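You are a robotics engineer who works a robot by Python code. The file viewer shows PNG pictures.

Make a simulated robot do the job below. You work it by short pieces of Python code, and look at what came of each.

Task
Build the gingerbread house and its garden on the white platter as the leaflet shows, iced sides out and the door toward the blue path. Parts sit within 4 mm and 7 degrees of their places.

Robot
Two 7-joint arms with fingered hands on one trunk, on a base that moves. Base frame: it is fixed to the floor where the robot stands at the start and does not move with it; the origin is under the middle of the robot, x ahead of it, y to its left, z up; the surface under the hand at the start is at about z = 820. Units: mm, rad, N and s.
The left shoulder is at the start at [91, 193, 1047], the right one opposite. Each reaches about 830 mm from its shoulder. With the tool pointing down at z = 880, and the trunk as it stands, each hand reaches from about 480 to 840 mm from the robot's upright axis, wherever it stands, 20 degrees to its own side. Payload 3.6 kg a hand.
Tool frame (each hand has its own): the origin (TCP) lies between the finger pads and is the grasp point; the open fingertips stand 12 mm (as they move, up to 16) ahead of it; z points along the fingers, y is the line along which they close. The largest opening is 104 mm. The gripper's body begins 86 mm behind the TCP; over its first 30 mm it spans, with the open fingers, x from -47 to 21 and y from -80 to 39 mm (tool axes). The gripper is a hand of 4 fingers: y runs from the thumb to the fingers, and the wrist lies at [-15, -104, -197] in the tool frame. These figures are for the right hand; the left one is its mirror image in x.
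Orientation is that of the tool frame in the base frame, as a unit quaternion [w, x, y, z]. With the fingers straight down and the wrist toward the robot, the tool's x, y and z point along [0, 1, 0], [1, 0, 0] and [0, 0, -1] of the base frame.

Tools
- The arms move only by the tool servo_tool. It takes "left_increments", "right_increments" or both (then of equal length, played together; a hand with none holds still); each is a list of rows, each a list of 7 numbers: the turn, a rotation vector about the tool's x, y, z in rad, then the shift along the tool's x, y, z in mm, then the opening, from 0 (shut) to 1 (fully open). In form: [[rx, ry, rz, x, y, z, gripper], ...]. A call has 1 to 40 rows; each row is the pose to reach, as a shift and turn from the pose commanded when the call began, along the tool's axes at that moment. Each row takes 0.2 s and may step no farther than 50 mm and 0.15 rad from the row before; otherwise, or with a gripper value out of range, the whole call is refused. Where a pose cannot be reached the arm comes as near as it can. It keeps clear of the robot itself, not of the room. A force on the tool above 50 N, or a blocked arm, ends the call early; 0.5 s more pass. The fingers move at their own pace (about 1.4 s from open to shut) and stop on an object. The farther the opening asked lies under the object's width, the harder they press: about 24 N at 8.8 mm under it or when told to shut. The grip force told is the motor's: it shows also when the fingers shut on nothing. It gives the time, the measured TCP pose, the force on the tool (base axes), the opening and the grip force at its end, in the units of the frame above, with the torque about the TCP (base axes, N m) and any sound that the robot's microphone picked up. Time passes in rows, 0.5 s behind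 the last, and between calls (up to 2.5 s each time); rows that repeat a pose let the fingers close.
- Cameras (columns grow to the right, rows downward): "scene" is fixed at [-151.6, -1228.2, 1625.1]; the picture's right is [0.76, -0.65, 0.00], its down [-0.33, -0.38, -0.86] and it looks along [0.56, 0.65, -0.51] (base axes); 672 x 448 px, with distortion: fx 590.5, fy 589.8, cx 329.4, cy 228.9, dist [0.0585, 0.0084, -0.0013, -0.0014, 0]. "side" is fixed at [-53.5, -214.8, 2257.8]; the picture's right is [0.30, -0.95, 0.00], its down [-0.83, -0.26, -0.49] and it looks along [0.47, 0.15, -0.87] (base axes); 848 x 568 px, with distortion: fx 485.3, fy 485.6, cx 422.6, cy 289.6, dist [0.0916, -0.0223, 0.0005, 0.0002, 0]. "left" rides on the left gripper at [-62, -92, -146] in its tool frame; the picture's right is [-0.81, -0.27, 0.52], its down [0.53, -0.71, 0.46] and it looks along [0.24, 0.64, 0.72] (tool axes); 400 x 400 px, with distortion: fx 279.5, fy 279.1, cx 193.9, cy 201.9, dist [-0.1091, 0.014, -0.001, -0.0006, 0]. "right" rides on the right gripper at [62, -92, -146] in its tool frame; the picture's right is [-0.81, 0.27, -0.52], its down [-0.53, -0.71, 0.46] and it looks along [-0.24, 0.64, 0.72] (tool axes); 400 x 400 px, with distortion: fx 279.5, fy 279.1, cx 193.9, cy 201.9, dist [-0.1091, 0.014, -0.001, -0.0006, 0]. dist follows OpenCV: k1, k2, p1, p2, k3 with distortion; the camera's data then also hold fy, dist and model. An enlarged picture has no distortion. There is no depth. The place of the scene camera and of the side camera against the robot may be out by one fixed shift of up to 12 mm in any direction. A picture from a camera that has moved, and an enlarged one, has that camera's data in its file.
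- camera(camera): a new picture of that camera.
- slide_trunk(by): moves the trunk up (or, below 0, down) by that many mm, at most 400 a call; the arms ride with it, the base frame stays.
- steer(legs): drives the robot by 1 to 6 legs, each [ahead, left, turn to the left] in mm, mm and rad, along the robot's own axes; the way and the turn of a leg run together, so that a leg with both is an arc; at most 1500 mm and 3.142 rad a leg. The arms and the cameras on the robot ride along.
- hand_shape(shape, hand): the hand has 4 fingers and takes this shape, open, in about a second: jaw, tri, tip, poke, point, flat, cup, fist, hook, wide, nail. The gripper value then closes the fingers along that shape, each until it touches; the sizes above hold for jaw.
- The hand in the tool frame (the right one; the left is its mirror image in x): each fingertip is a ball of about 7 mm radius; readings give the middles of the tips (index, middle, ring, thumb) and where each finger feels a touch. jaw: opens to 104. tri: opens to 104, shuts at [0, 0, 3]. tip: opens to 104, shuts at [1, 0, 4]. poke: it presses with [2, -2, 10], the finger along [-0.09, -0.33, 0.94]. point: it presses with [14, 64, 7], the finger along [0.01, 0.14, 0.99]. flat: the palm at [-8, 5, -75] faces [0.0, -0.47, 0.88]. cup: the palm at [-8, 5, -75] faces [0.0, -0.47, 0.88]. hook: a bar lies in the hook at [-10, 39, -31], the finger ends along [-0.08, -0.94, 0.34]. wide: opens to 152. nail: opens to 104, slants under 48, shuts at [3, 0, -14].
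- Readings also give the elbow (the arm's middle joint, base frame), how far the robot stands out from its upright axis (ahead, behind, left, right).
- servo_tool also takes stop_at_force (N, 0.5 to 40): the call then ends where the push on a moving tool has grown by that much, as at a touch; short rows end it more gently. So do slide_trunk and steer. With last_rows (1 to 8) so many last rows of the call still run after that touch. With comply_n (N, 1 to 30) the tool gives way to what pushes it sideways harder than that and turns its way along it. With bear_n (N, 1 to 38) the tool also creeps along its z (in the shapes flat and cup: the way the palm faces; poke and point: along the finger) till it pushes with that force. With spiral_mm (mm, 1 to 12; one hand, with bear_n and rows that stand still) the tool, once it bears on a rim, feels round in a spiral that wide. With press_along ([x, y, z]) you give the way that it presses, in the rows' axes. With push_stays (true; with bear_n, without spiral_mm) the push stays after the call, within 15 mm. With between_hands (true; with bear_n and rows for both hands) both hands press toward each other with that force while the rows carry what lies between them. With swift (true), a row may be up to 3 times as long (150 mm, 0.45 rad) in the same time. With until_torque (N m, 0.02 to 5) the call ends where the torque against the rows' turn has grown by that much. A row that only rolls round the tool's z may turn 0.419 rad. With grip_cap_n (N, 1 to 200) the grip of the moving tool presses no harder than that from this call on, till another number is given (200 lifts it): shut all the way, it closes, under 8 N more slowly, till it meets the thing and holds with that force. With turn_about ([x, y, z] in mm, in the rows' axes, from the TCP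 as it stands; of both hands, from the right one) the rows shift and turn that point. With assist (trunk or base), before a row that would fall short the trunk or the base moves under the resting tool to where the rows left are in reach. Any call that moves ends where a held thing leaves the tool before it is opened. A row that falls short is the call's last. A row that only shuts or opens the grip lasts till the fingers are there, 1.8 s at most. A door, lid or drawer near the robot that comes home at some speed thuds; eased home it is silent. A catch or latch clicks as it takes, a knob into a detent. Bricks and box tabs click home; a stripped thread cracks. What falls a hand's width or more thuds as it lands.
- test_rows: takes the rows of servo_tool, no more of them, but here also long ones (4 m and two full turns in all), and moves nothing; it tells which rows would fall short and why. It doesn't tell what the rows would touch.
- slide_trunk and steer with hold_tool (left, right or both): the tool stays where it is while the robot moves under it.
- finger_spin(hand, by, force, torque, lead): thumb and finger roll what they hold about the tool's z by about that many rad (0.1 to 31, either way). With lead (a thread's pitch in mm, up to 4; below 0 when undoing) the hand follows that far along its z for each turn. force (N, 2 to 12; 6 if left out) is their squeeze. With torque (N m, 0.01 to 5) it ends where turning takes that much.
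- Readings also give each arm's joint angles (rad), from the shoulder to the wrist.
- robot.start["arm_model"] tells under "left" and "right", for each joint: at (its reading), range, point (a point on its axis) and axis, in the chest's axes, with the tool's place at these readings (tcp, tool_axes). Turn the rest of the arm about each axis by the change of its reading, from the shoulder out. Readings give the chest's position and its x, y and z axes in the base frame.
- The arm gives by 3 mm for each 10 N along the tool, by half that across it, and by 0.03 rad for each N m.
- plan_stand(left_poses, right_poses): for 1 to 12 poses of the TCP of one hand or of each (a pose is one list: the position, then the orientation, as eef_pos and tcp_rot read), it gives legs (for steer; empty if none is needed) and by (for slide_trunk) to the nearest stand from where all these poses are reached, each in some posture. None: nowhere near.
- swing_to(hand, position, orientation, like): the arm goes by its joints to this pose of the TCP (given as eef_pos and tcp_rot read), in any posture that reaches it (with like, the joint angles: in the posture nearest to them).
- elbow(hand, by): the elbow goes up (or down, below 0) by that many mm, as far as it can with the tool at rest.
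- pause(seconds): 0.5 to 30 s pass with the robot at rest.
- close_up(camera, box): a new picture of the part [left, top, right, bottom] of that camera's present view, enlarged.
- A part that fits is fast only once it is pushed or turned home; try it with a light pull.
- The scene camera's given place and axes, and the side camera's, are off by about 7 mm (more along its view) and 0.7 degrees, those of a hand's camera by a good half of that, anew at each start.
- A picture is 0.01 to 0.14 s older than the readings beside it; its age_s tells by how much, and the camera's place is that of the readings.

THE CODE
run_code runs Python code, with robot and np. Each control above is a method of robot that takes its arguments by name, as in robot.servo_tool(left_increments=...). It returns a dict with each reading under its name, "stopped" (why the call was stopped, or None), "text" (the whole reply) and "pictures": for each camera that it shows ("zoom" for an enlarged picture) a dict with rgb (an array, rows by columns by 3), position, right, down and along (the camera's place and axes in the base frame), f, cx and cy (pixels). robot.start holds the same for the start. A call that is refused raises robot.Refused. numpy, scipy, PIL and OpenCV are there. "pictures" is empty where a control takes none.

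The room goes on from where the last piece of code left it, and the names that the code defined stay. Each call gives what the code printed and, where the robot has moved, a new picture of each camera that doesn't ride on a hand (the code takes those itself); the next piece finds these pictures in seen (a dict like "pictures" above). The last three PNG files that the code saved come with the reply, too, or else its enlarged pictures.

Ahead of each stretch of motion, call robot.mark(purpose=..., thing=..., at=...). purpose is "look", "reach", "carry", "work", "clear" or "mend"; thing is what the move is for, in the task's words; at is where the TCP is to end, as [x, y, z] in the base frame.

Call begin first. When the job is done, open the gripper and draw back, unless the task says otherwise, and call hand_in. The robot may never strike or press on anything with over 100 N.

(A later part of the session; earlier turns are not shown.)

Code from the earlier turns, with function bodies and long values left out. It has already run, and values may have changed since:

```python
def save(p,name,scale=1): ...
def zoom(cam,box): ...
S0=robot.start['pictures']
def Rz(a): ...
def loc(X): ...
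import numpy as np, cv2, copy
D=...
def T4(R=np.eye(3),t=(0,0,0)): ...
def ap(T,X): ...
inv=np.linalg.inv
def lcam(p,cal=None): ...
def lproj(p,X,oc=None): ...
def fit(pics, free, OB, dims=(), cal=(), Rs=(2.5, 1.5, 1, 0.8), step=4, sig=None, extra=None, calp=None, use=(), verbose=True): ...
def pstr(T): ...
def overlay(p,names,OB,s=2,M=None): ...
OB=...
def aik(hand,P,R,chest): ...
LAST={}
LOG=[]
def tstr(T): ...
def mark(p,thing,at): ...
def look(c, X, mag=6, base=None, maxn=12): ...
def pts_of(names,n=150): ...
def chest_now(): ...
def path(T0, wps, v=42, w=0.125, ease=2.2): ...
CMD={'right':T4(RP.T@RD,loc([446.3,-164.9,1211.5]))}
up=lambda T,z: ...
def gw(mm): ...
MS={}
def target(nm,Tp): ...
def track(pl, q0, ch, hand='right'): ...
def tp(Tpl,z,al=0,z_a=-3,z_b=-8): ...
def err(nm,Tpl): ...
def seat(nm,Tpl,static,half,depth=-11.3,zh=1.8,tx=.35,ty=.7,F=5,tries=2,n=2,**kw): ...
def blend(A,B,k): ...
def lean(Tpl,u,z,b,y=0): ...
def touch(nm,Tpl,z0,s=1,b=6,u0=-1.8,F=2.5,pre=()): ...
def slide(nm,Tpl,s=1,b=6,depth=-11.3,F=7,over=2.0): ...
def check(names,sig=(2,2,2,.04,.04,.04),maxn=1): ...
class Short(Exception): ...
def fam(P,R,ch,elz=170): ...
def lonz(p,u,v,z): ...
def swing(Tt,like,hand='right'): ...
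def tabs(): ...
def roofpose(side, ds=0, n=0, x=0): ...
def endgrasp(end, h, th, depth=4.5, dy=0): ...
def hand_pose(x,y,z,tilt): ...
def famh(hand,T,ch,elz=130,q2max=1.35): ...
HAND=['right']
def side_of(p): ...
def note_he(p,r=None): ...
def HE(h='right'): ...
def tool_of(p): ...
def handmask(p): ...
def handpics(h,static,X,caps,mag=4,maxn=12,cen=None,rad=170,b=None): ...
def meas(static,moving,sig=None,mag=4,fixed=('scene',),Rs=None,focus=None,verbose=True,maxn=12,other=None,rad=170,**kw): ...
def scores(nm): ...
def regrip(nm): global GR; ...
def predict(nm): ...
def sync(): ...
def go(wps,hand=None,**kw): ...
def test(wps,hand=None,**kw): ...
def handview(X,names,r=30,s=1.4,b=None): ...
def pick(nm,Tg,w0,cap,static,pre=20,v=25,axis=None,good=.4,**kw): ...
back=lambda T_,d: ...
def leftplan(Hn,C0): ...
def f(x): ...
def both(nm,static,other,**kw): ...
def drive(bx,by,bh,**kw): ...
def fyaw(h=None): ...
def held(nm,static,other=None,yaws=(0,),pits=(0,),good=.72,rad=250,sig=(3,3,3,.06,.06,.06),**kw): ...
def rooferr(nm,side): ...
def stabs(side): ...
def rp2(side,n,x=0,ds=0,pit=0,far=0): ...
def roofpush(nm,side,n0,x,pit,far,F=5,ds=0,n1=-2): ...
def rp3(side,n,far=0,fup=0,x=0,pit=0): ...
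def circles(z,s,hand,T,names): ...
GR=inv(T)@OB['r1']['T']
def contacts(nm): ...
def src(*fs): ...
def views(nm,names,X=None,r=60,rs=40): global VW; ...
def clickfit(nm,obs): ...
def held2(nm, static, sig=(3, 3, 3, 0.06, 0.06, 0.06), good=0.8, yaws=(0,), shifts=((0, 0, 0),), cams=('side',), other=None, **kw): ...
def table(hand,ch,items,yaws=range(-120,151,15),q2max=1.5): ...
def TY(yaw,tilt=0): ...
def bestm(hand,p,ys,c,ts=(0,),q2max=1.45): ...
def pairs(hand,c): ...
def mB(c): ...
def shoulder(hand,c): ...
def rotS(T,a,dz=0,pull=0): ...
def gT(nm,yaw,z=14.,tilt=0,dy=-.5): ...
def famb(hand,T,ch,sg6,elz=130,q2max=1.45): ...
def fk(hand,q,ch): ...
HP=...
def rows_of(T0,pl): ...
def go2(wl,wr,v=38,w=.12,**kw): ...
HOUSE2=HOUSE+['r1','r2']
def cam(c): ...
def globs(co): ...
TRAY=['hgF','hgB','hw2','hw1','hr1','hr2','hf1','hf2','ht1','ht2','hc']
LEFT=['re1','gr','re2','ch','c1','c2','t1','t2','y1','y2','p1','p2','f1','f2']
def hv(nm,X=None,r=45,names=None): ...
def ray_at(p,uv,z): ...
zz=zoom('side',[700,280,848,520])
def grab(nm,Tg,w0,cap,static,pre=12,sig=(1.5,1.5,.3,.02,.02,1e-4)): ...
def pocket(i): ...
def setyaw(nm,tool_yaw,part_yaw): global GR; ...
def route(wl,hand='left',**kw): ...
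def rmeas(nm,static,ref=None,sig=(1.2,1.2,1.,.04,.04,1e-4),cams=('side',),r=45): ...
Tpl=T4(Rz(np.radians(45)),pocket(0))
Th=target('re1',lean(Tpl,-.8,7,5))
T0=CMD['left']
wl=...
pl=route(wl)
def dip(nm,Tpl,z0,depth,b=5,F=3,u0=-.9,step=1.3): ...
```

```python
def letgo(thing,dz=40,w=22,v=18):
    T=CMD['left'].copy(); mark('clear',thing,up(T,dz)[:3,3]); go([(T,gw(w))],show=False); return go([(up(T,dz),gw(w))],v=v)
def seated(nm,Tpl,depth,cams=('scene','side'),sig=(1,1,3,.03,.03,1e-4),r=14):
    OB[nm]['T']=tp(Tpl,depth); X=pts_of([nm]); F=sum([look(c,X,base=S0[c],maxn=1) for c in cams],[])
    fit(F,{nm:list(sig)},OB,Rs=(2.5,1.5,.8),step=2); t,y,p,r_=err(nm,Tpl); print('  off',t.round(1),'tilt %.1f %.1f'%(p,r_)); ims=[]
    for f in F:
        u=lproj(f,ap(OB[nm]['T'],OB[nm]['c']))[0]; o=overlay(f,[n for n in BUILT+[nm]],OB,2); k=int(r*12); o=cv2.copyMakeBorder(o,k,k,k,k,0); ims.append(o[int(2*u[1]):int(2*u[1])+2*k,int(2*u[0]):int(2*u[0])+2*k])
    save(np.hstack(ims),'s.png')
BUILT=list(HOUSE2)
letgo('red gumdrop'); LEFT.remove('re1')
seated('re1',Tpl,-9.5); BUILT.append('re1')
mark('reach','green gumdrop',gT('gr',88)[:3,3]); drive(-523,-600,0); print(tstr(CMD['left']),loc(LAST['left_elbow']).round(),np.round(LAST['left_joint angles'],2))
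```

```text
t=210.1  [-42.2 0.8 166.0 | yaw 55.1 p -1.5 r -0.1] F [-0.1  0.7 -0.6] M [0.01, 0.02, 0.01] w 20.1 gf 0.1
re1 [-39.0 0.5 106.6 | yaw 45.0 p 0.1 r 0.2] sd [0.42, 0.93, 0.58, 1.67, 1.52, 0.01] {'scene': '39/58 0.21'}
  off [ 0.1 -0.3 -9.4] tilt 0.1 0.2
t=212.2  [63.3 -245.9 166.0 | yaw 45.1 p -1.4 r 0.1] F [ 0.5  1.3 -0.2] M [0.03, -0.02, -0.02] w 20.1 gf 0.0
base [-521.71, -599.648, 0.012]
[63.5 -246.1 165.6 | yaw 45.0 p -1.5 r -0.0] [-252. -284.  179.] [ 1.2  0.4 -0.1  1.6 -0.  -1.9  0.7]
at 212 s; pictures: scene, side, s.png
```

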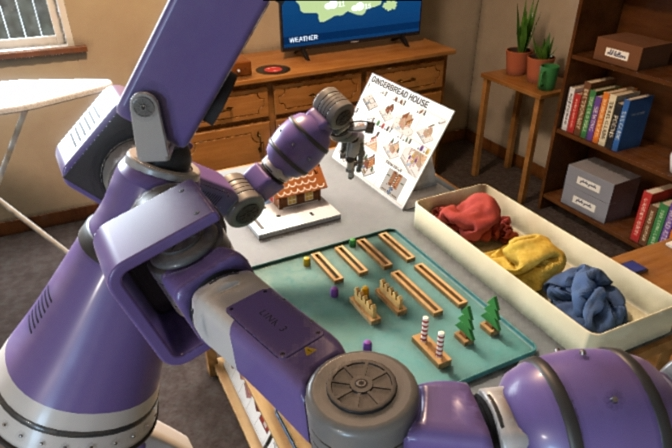

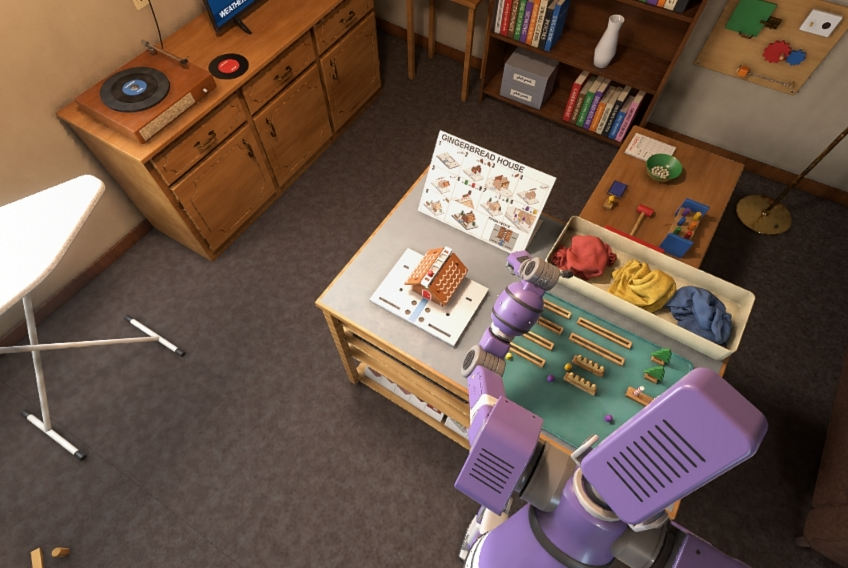

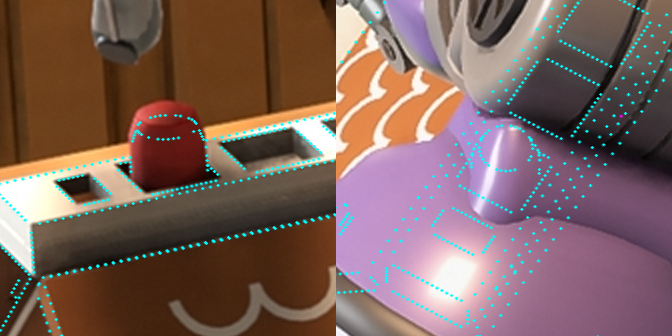

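```python
seated('re1',Tpl,-7,cams=('side',))
u=lproj(S0['side'],np.array([0,0,116.]))[0]; z=zoom('side',[int(u[0]-24),int(u[1]-18),int(u[0]+24),int(u[1]+18)]); z['cam']='side'; im=overlay(z,BUILT,OB,1.5)
for i,dd in((1,6),(2,7.5),(3,9)):
    p=pocket(i); Q=np.array([[1,1],[1,-1],[-1,-1],[-1,1]])*D['d_p']; X=np.c_[Q+p[:2],np.full(4,p[2]-dd)]; cv2.polylines(im,[((lproj(z,X)+.5)*1.5-.5).round().astype(np.int32)],True,(0,160,0),1)
save(im,'a.png')
cB=chest_now(); q0=np.array(LAST['left_joint angles']); Tg=gT('gr',88,z=14.5)
Q,mg,El=aik('left',up(Tg,24)[:3,3],Tg[:3,:3],cB); k=np.where((mg>.15)&(Q[:,5]<0)&(Q[:,0]>0))[0]
for i in k[::max(1,len(k)//12)]: print(Q[i].round(2).tolist(),round(mg[i],2),El[i].round())
print([ (np.round(L_['left_joint angles'],1).tolist(),loc(L_['left_elbow']).round().tolist()) for L_ in LOG[-8:]])
```

```text
re1 [-39.3 0.8 110.1 | yaw 45.0 p 0.6 r 0.3] sd [0.78, 0.46, 1.47, 1.24, 1.42, 0.01] {'side': '63/63 0.09'}
  off [ 0.2  0.2 -5.9] tilt 0.6 0.3
[1.07, -0.24, 0.34, 1.37, -1.03, -1.67, 1.1] 0.16 [-256. -475.  149.]
[1.06, -0.2, 0.28, 1.37, -0.98, -1.7, 1.12] 0.2 [-257. -464.  145.]
[1.05, -0.16, 0.22, 1.37, -0.92, -1.74, 1.15] 0.24 [-258. -453.  142.]
[1.04, -0.12, 0.17, 1.37, -0.86, -1.78, 1.18] 0.23 [-259. -441.  139.]
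[1.04, -0.08, 0.11, 1.37, -0.8, -1.81, 1.21] 0.2 [-260. -430.  137.]
[1.03, -0.04, 0.06, 1.37, -0.74, -1.84, 1.24] 0.16 [-261. -418.  136.]
[1.56, 0.65, -1.35, 1.37, 0.73, -1.85, 2.19] 0.16 [-221. -242.  268.]
[1.61, 0.66, -1.44, 1.37, 0.79, -1.82, 2.23] 0.19 [-218. -240.  280.]
[1.66, 0.66, -1.53, 1.37, 0.85, -1.78, 2.26] 0.22 [-214. -239.  291.]
[1.72, 0.66, -1.62, 1.37, 0.91, -1.75, 2.29] 0.26 [-211. -239.  302.]
[1.77, 0.66, -1.71, 1.37, 0.97, -1.71, 2.32] 0.3 [-207. -240.  313.]
[1.82, 0.65, -1.79, 1.37, 1.02, -1.67, 2.34] 0.33 [-204. -242.  324.]
[1.87, 0.64, -1.88, 1.37, 1.08, -1.63, 2.37] 0.37 [-200. -244.  335.]
[1.92, 0.62, -1.96, 1.37, 1.13, -1.59, 2.39] 0.42 [-197. -248.  346.]
[1.97, 0.61, -2.05, 1.37, 1.18, -1.55, 2.4] 0.46 [-194. -252.  356.]
[2.02, 0.58, -2.13, 1.37, 1.23, -1.51, 2.42] 0.44 [-190. -256.  366.]
[2.06, 0.56, -2.21, 1.37, 1.29, -1.46, 2.43] 0.36 [-187. -262.  376.]
[2.1, 0.53, -2.28, 1.37, 1.34, -1.42, 2.45] 0.28 [-184. -268.  385.]
[2.13, 0.51, -2.35, 1.37, 1.39, -1.37, 2.46] 0.21 [-181. -275.  394.]
[([0.6, 0.3, -0.5, 2.2, 0.2, -1.6, 0.4], [-483.0, -153.0, 80.0]), ([0.5, 0.3, -0.5, 2.2, 0.2, -1.5, 0.3], [-493.0, -155.0, 83.0]), ([0.5, 0.3, -0.5, 2.2, 0.2, -1.5, 0.3], [-493.0, -156.0, 80.0]), ([1.2, 0.4, -0.1, 1.6, 0.0, -1.8, 0.7], [-341.0, -101.0, 178.0]), ([1.1, 0.4, -0.1, 1.6, -0.0, -1.8, 0.7], [-360.0, -98.0, 166.0]), ([1.1, 0.4, -0.1, 1.6, -0.0, -1.8, 0.7], [-360.0, -100.0, 165.0]), ([1.2, 0.4, -0.1, 1.6, -0.0, -1.9, 0.7], [-343.0, -94.0, 181.0]), ([1.2, 0.4, -0.1, 1.6, -0.0, -1.9, 0.7], [-252.0, -284.0, 179.0])]
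at 212 s; pictures: s.png, a.png
```

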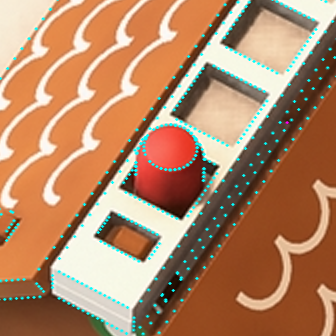

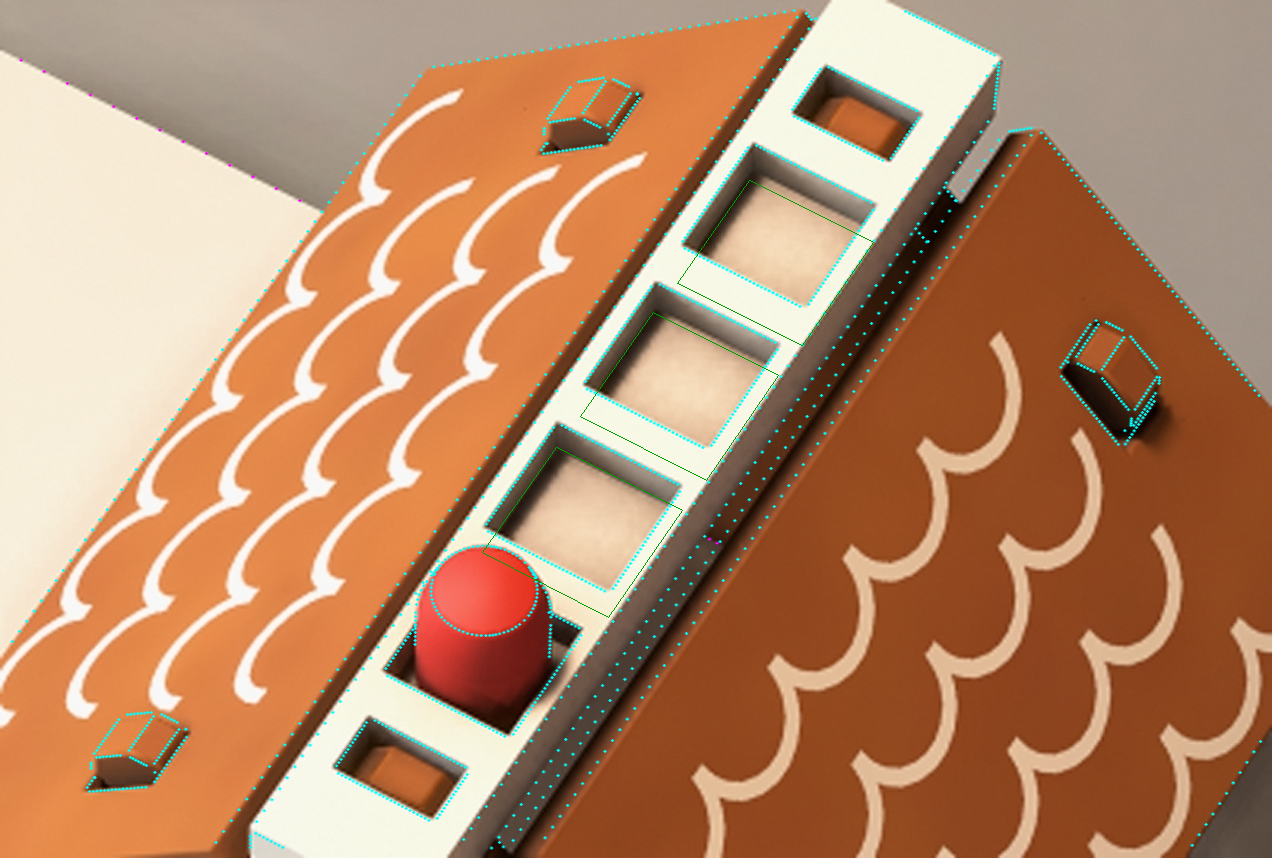

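```python
Th=up(Tg,32); Q,mg,El=aik('left',Th[:3,3],Th[:3,:3],cB); i=np.argmin(np.linalg.norm(Q-[1.87,0.64,-1.88,1.37,1.08,-1.63,2.37],axis=1)); qe=Q[i]; zmin=1e9
for k in np.linspace(0,1,9):
    Tq=fk('left',q0+(qe-q0)*k,cB); X=ap(Tq,HP); print(tstr(Tq),X.min(0).round(),X.max(0).round())
    if k<1: zmin=min(zmin,X[:,2].min())
assert zmin>20
swing(Th,qe,'left'); print(np.round(LAST['left_joint angles'],2))
T=meas(TRAY+LEFT,[],fixed=(),focus=OB['gr']['T'][:3,3],rad=250); save(np.hstack([overlay(MS['b'],MS['names'],OB,1.6),hv('gr')]),'a.png'); print(tstr(Tg),LAST['left_fingertips'])
```

```text
[64.5 -245.2 166.4 | yaw 45.1 p -1.6 r -0.1] [ -28. -372.  156.] [ 107. -187.  360.]
[91.8 -306.0 174.0 | yaw 42.5 p -2.1 r -3.7] [  -9. -426.  163.] [ 128. -242.  366.]
[103.8 -357.1 169.2 | yaw 41.7 p -1.2 r -5.8] [  -0. -470.  158.] [ 139. -289.  361.]
[104.6 -393.2 153.4 | yaw 43.0 p 0.7 r -6.5] [   5. -502.  141.] [ 142. -322.  349.]
[97.8 -411.1 129.6 | yaw 46.8 p 2.9 r -5.8] [   4. -519.  117.] [ 137. -338.  329.]
[86.2 -409.4 101.9 | yaw 53.5 p 4.5 r -4.1] [  -0. -518.   89.] [ 127. -338.  305.]
[71.4 -388.9 74.6 | yaw 62.8 p 4.8 r -1.9] [  -6. -498.   62.] [ 112. -323.  279.]
[54.0 -351.5 51.6 | yaw 74.5 p 3.3 r -0.2] [ -11. -460.   39.] [ 101. -295.  254.]
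[33.3 -300.4 35.8 | yaw 88.0 p -0.0 r -0.0] [ -16. -404.   25.] [ 105. -248.  233.]
t=215.3  [33.3 -299.7 35.7 | yaw 88.0 p 0.1 r 0.1] F [-0.1 -1.2 -0.1] M [-0.01, -0.0, 0.02] w 20.1 gf 0.1
[ 1.8  0.7 -1.8  1.4  1.  -1.7  2.3]
tool [34.1 -300.5 36.0 | yaw 88.0 p 0.0 r 0.1] camoff [ 0.5 -0.9 -0.6] [0.0, -0.15, -0.04]
[33.3 -300.3 3.7 | yaw 88.0 p 0.0 r 0.0] [[-9.3, 17.6, 3.0], [9.4, 17.5, 4.0], [25.7, -7.1, -55.6], [0.1, -19.0, 2.1]]
at 215 s; pictures: scene, side, a.png
```

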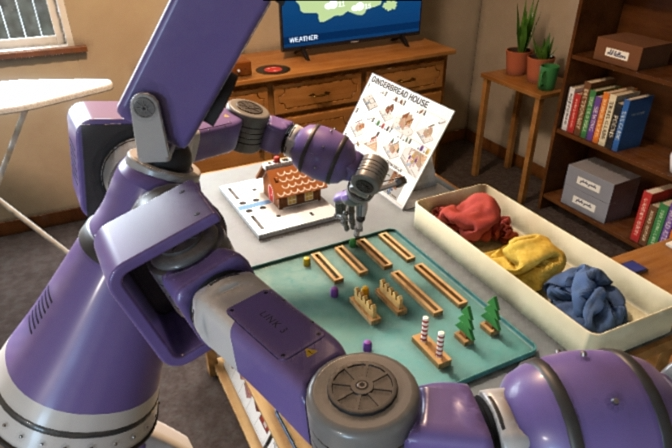

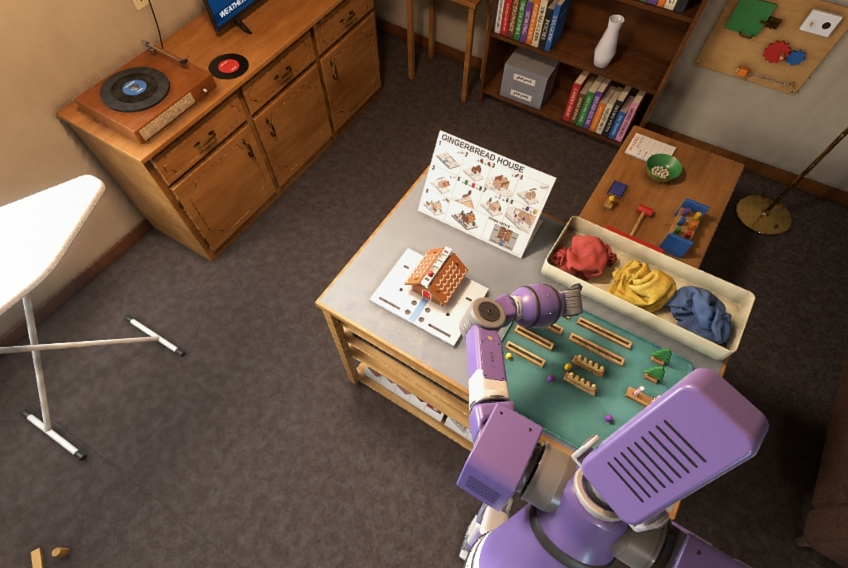

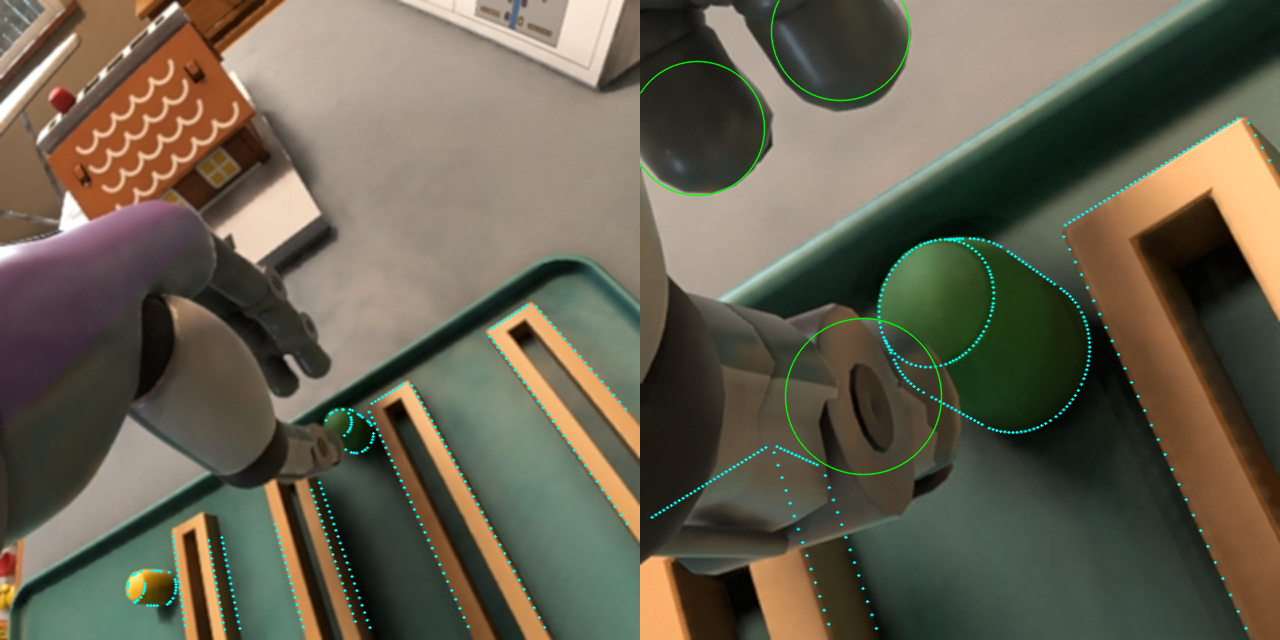

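```python
grab('gr',gT('gr',88,z=14,dy=-1.6),21,12,TRAY+LEFT)
```

```text
t=217.8  [33.3 -301.9 3.1 | yaw 87.9 p 0.1 r 0.1] F [0.5 0.4 0. ] M [0.01, 0.03, 0.0] w 12.5 gf 11.8
  tips [[-9.1, 13.4, 3.7], [8.1, 13.4, 3.0], [25.4, -6.7, -58.6], [0.2, -12.2, 2.1]] [[-5.3, 8.7, 3.5], [5.1, 9.7, 3.3], None, [-1.0, -6.5, 3.0]]
gr [33.8 -299.0 -14.4 | yaw -0.0 p -0.6 r -0.5] {'h': 0.48} moved [0.5 0.8 0.1] tool [33.9 -301.5 2.8 | yaw 87.8 p -0.1 r 0.1] in tool [0.2 2.4 17.2 | yaw 177.8 p 0.8 r 179.5]
  touch in part [[5.9, 6.0, 13.7], [-4.5, 7.4, 14.1], [1.0, -9.1, 14.1]]
  tips in part [[9.8, 10.5, 13.5], [-7.3, 11.2, 14.4], [-0.4, -14.7, 15.0]]
at 218 s; pictures: scene, side, a.png
```

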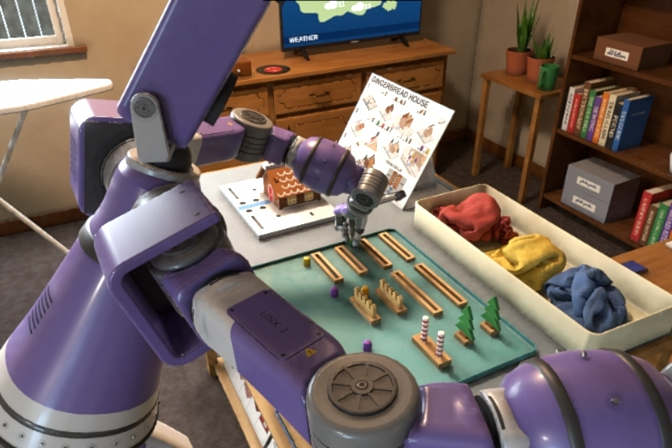

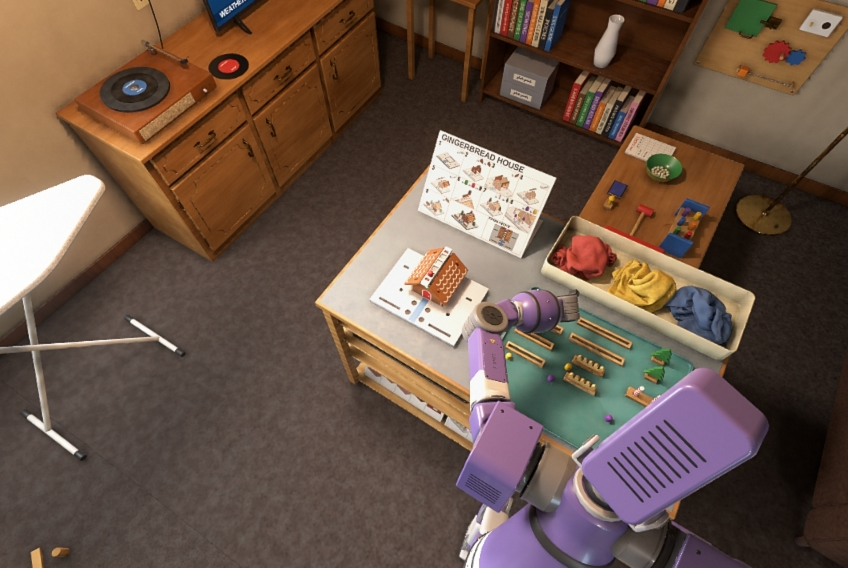

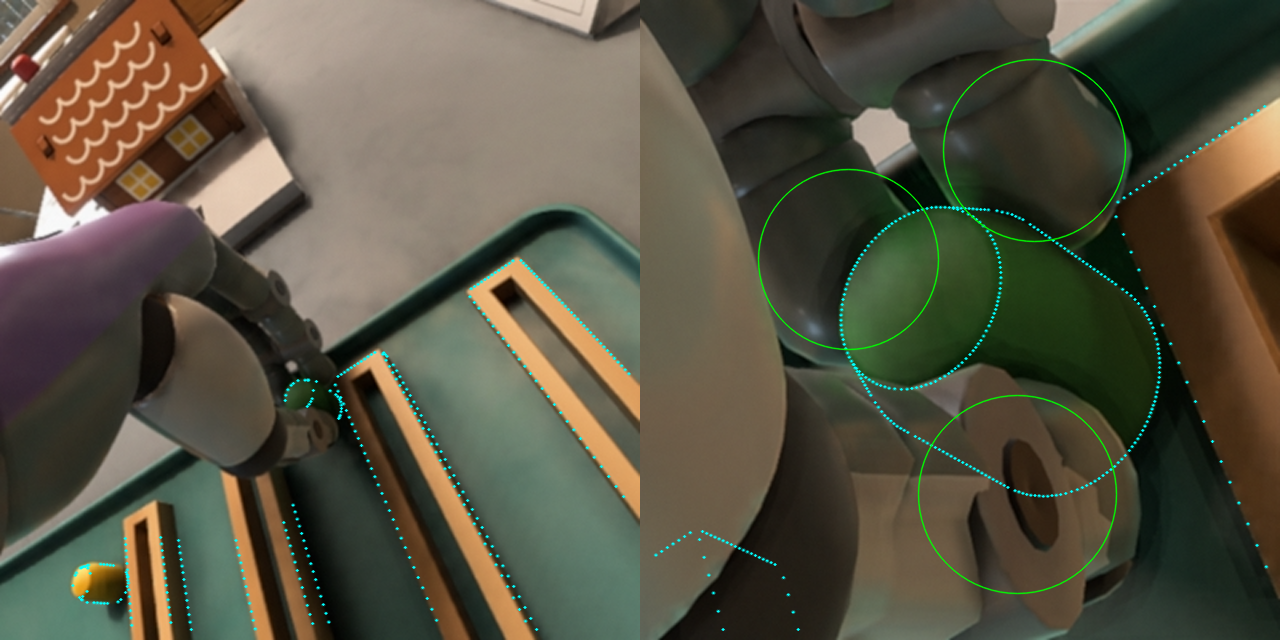

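```python
def route(wl,hand='left',**kw):
    pl=path(CMD[hand],wl,**kw); tr=track(pl,LAST[hand+'_joint angles'],chest_now(),hand); s=test(wl,hand,**kw); e=min((t[2] for t in tr),key=lambda e:e[2])
    print(len(pl),'rows, margin %.2f'%min(t[1] for t in tr),'q2 %.2f..%.2f'%(min(t[0][1] for t in tr),max(t[0][1] for t in tr)),'lowest elbow',e.round(),tr[-1][0].round(1),s[:200]); assert s.startswith('every'); return pl
Tpl=T4(Rz(np.radians(45)),pocket(1)); setyaw('gr',70,45); Th=target('gr',lean(Tpl,-.8,7,5)); T0=CMD['left']; print(tstr(Th))
wl=[(up(T0,28),0),(T4(blend(T0,Th,.3)[:3,:3],[22,-225,110]),0),(T4(blend(T0,Th,.85)[:3,:3],[-5,-55,163]),0),(up(Th,12),0),(Th,0)]
pl=route(wl); mark('carry','green gumdrop',target('gr',tp(Tpl,-4.5))[:3,3]); go(None,pl=pl); print(np.round(LAST['left_joint angles'],2),loc(LAST['left_elbow']).round())
rmeas('gr',BUILT,cams=('side','scene')); print(err('gr',Tpl))
```

```text
[-13.3 -1.3 140.3 | yaw 70.1 p 4.0 r 2.9]
11 rows, margin 0.39 q2 0.62..1.20 lowest elbow [-200. -249.  328.] [ 2.3  1.2 -2.1  1.2  1.2 -1.2  1.3] every row is in reach
t=220.4  [-14.8 -0.2 139.2 | yaw 70.3 p 4.3 r 2.7] F [-0.1 -0.6 -0.6] M [-0.0, 0.02, -0.01] w 10.7 gf 12.1
[ 2.   1.2 -1.7  1.2  1.1 -1.3  1.3] [-337. -123.  373.]
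gr [-15.5 1.5 122.1 | yaw 45.2 p 6.2 r 0.3] {'h': 0.67, 'sc': 0.45, 'si': 0.0} slip [-0.9 -0.1 0.1 | yaw 0.1 p 1.1 r 0.5] tool [-14.4 0.7 139.2 | yaw 70.2 p 4.3 r 2.8]
(array([-1. ,  2.1,  6. ]), np.float64(0.18067025605771034), np.float64(6.193207672348936), np.float64(0.2535913067117721))
at 220 s; pictures: scene, side, a.png
```

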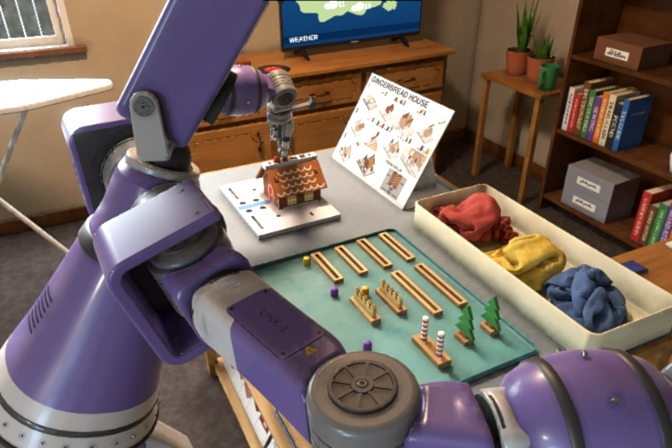

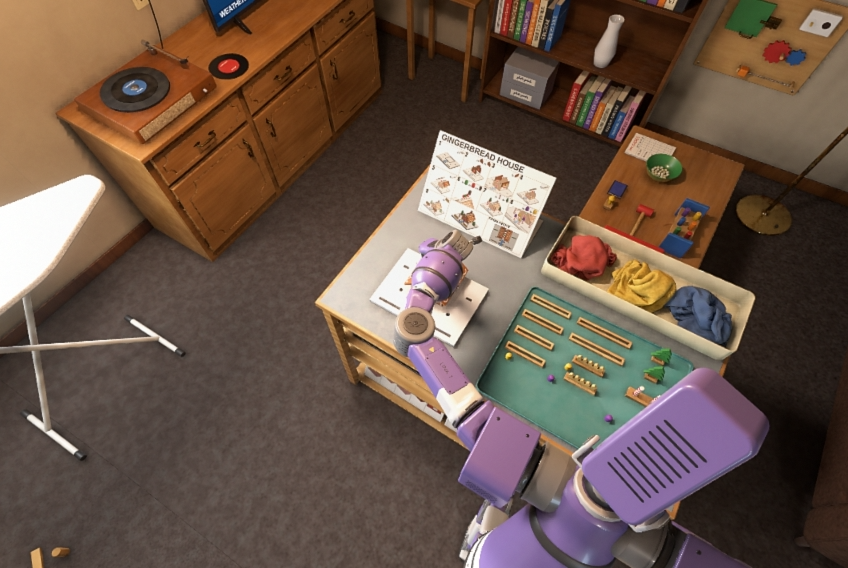

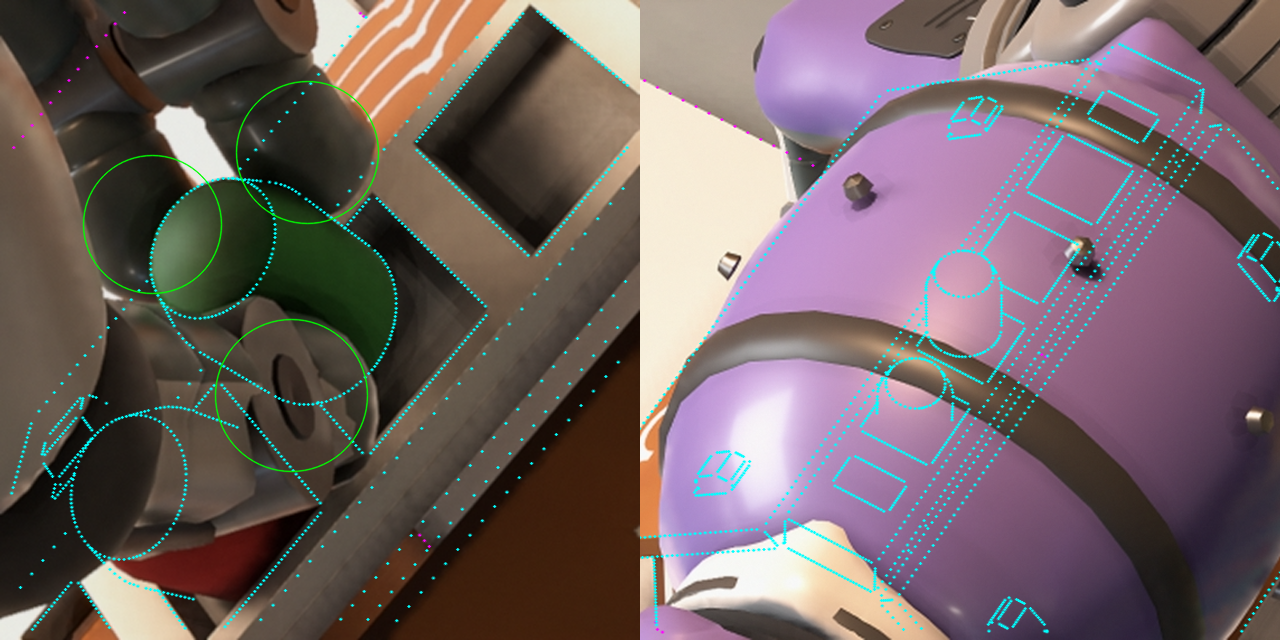

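```python
dip('gr',Tpl,5,-5.2)
rmeas('gr',BUILT,cams=('scene',)); print(err('gr',Tpl))
```

```text
t=222.5 STOP:stopped in row 8 ( force [-14.1 -3.1 134.4 | yaw 69.7 p 1.2 r 1.1] F [-0.5  0.4  0.3] M [-0.01, -0.01, 0.01] w 10.6 gf 12.4
gr [-14.4 -1.7 116.2 | yaw 44.7 p 3.1 r -0.2] {'h': 0.63, 'sc': 0.36} slip [-0.3 -0.1 0.2 | yaw -0.0 p 0.4 r -0.1] tool [-14.0 -2.8 133.2 | yaw 69.7 p 1.2 r 1.0]
(array([-2.4, -0.9,  0.2]), np.float64(-0.28667362878057023), np.float64(3.104464488023817), np.float64(-0.17016884189770654))
at 222 s; pictures: scene, side, a.png
```

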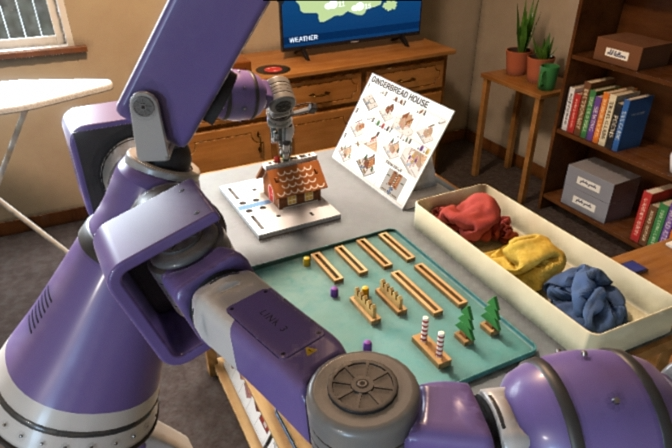

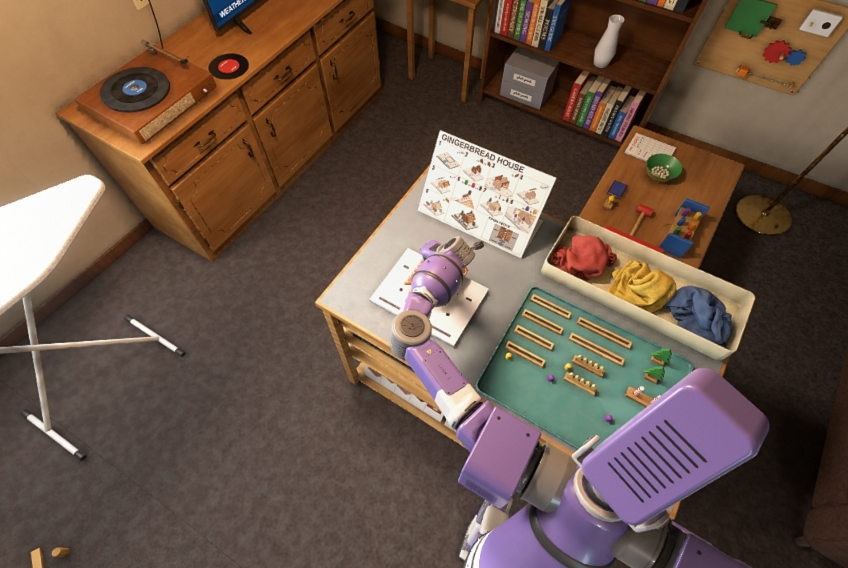

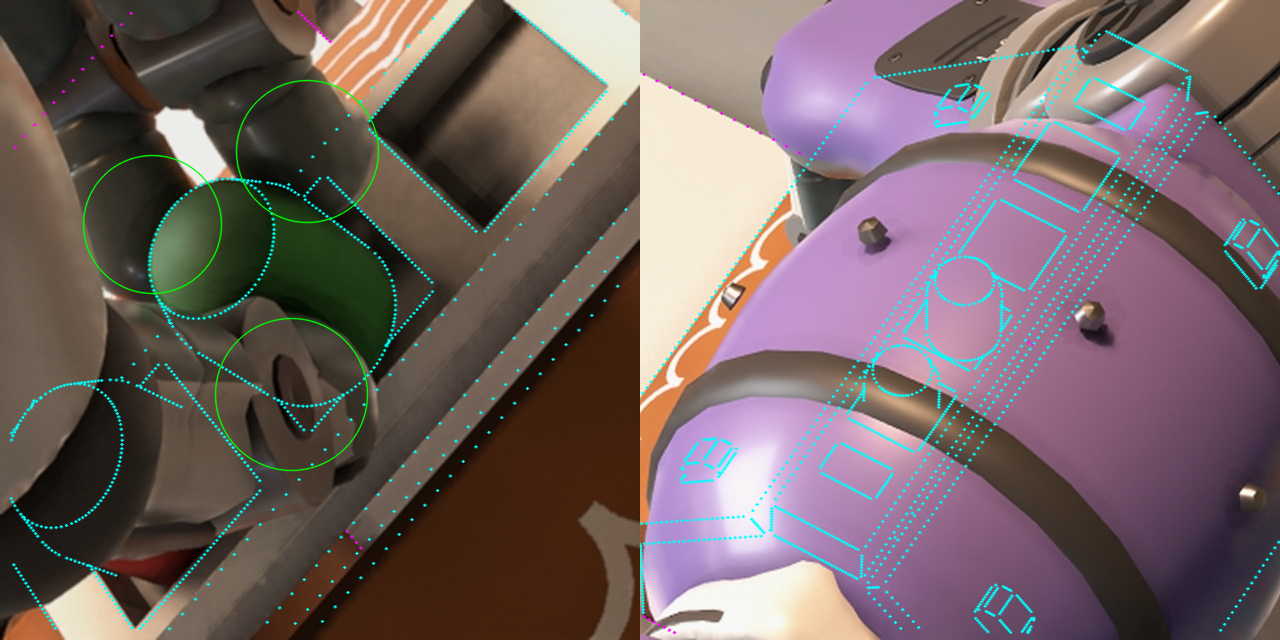

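```python
def slidein(nm,Tpl,depth,b=9,over=1.1,F=5):
    t=err(nm,Tpl)[0]; u0,z0=t[0],min(t[2],1.0); us=np.linspace(u0,over,5)[1:]
    pl=[(u,z0+dz,bb) for u,dz,bb in zip(us,(.1,-.1,-.5,-1.1),(b*.8,b,b,b))]; z=z0-1.1
    pl+=[(over,z-1,b*.78),(over*.65,z-2,b*.5),(over*.25,z-3.1,b*.22)]; z-=3.1
    pl+=[(0,zz,0) for zz in list(np.arange(z-1.5,depth+.5,-1.6))+[depth]]
    r=go(None,pl=[(target(nm,lean(Tpl,u,z,bb)),0) for u,z,bb in pl],stop_at_force=F); sync(); return r
slidein('gr',Tpl,-5.2)
rmeas('gr',BUILT,cams=('scene',)); print(err('gr',Tpl))
```

```text
t=224.5  [-14.0 -2.5 127.2 | yaw 70.1 p -1.6 r -0.2] F [-0.1 -0.4  0.6] M [-0.01, -0.01, -0.01] w 10.6 gf 12.2
gr [-13.0 -0.3 111.4 | yaw 45.1 p 0.5 r 0.2] {'h': 0.42, 'sc': 0.0} slip [-0.1 0.0 -0.0 | yaw 0.0 p 0.1 r 0.2] tool [-13.0 -1.9 128.3 | yaw 70.1 p -1.3 r 0.1]
(array([-0.5, -0.9, -4.7]), np.float64(0.14966663799029398), np.float64(0.5225746256446397), np.float64(0.18881801447818544))
at 224 s; pictures: scene, side, a.png
```

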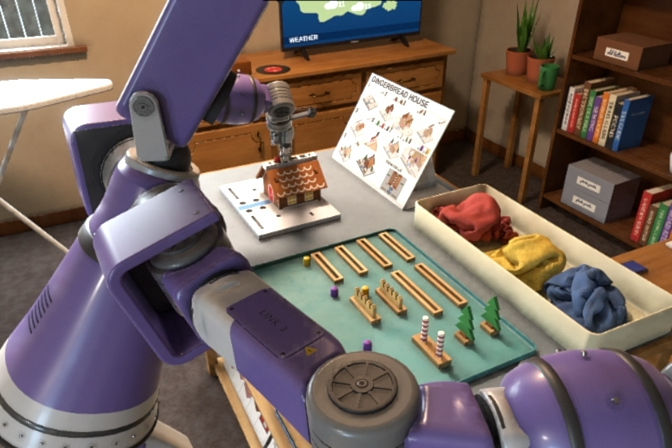

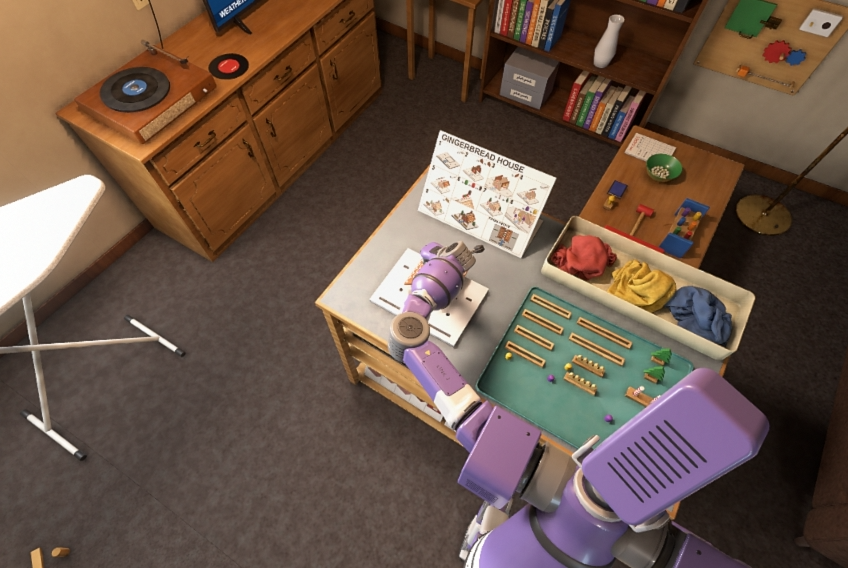

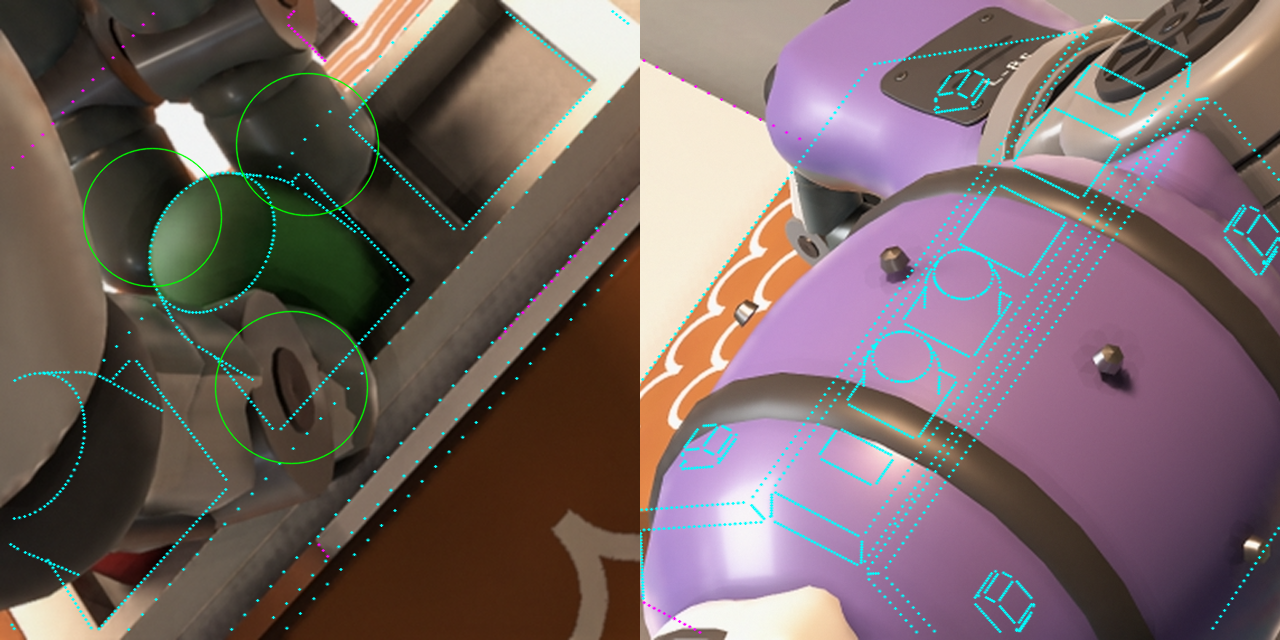

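```python
def tryroute(T0,wl,q0=None,**kw):
    pl=path(T0,wl,**kw); tr=track(pl,LAST['left_joint angles'] if q0 is None else q0,chest_now(),'left')
    if any(t is None for t in tr): return 'out of reach'
    e=min((t[2] for t in tr),key=lambda e:e[2]); return '%d rows, margin %.2f q2 %.2f..%.2f'%(len(pl),min(t[1] for t in tr),min(t[0][1] for t in tr),max(t[0][1] for t in tr)),e.round().tolist(),tr[-1][0].round(1).tolist()
T0=CMD['left']
for yw in(-10,-30,-50,-75):
    Tg=gT('re2',yw,dy=-1.4); wl=[(up(T0,30),gw(22)),(T4(blend(T0,Tg,.25)[:3,:3],[-30,-170,160]),gw(22)),(T4(blend(T0,Tg,.8)[:3,:3],[-130,-560,110]),gw(22)),(up(Tg,50),gw(22)),(up(Tg,26),gw(22))]
    print(yw,tryroute(T0,wl),test(wl)[:250])
```

```text
-10 ('20 rows, margin 0.12 q2 0.11..1.36', [-158.0, -402.0, 310.0], [1.8, 0.1, -2.0, 2.1, 0.6, -1.6, 2.0]) every row is in reach
-30 ('21 rows, margin 0.09 q2 0.21..1.37', [-158.0, -369.0, 330.0], [1.9, 0.2, -2.0, 2.2, 0.5, -1.3, 1.8]) every row is in reach
-50 ('21 rows, margin 0.09 q2 0.29..1.38', [-160.0, -342.0, 350.0], [2.0, 0.3, -2.1, 2.2, 0.5, -1.0, 1.5]) every row is in reach
-75 ('23 rows, margin 0.14 q2 0.35..1.42', [-163.0, -327.0, 368.0], [2.0, 0.3, -2.1, 2.1, 0.7, -0.6, 0.9]) every row is in reach
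at 224 s; pictures: scene, side
```

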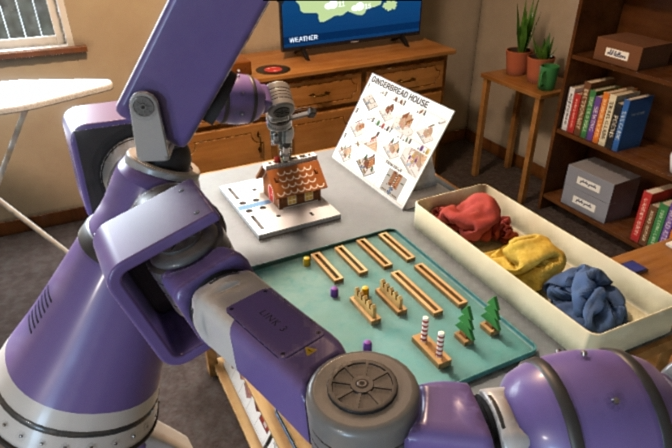

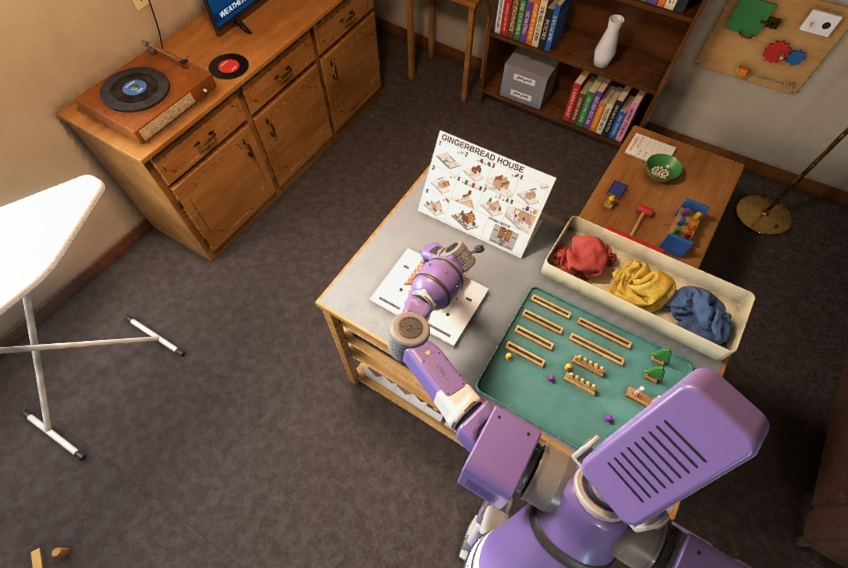

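```python
def letgo(thing,dz=26,w=22,v=18):
    T=CMD['left'].copy(); mark('clear',thing,up(T,dz)[:3,3]); return go(None,pl=[(T,gw(w))]+path(T,[(up(T,dz),gw(w))],v=v))
letgo('green gumdrop'); LEFT.remove('gr'); print(LAST['left_fingertips'])
T0=CMD['left']; Tg=gT('re2',-20,dy=-1.4)
wl=[(T4(blend(T0,Tg,.25)[:3,:3],[5,-170,160]),gw(22)),(T4(blend(T0,Tg,.7)[:3,:3],[-40,-490,110]),gw(22)),(up(Tg,50),gw(22)),(up(Tg,26),gw(22))]
pl=route(wl); mark('reach','red gumdrop',Tg[:3,3]); go(None,pl=pl); print(np.round(LAST['left_joint angles'],2),loc(LAST['left_elbow']).round())
seated('gr',Tpl,-7); BUILT.append('gr')
T=meas(TRAY+LEFT,[],fixed=(),focus=OB['re2']['T'][:3,3],rad=330); save(np.hstack([overlay(MS['b'],MS['names'],OB,1.6),hv('re2')]),'a.png'); print(tstr(Tg))
```

```text
t=226.5  [-13.7 -0.8 155.1 | yaw 70.0 p -1.6 r -0.0] F [0.2 0.5 0.3] M [0.0, -0.01, -0.02] w 22.3 gf 0.1
[[-8.9, 17.4, 4.0], [8.9, 17.5, 3.5], [25.2, -7.9, -56.1], [-0.1, -19.0, 3.5]]
20 rows, margin 0.27 q2 0.13..1.30 lowest elbow [-155. -393.  335.] [ 1.9  0.1 -2.1  2.2  0.6 -1.4  1.9] every row is in reach
t=231.0  [-182.1 -681.4 26.2 | yaw -20.0 p -0.1 r 0.5] F [ 0.3 -0.5 -0.2] M [0.01, -0.01, -0.02] w 22.4 gf 0.1
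[ 1.7  0.2 -1.9  2.2  0.5 -1.5  1.8] [-168. -370.  284.]
gr [-13.1 0.3 109.3 | yaw 45.0 p 0.3 r 0.2] sd [0.79, 0.45, 1.43, 1.25, 1.36, 0.01] {'side': '65/66 0.07'}
  off [-0.1 -0.4 -6.7] tilt 0.3 0.2
tool [-182.1 -682.3 26.9 | yaw -20.0 p 0.0 r 0.4] camoff [-1.6  0.9 -0.4] [0.01, -0.05, 0.02]
[-179.9 -683.4 3.2 | yaw -20.0 p 0.0 r 0.0]
at 231 s; pictures: scene, side, s.png, a.png
```

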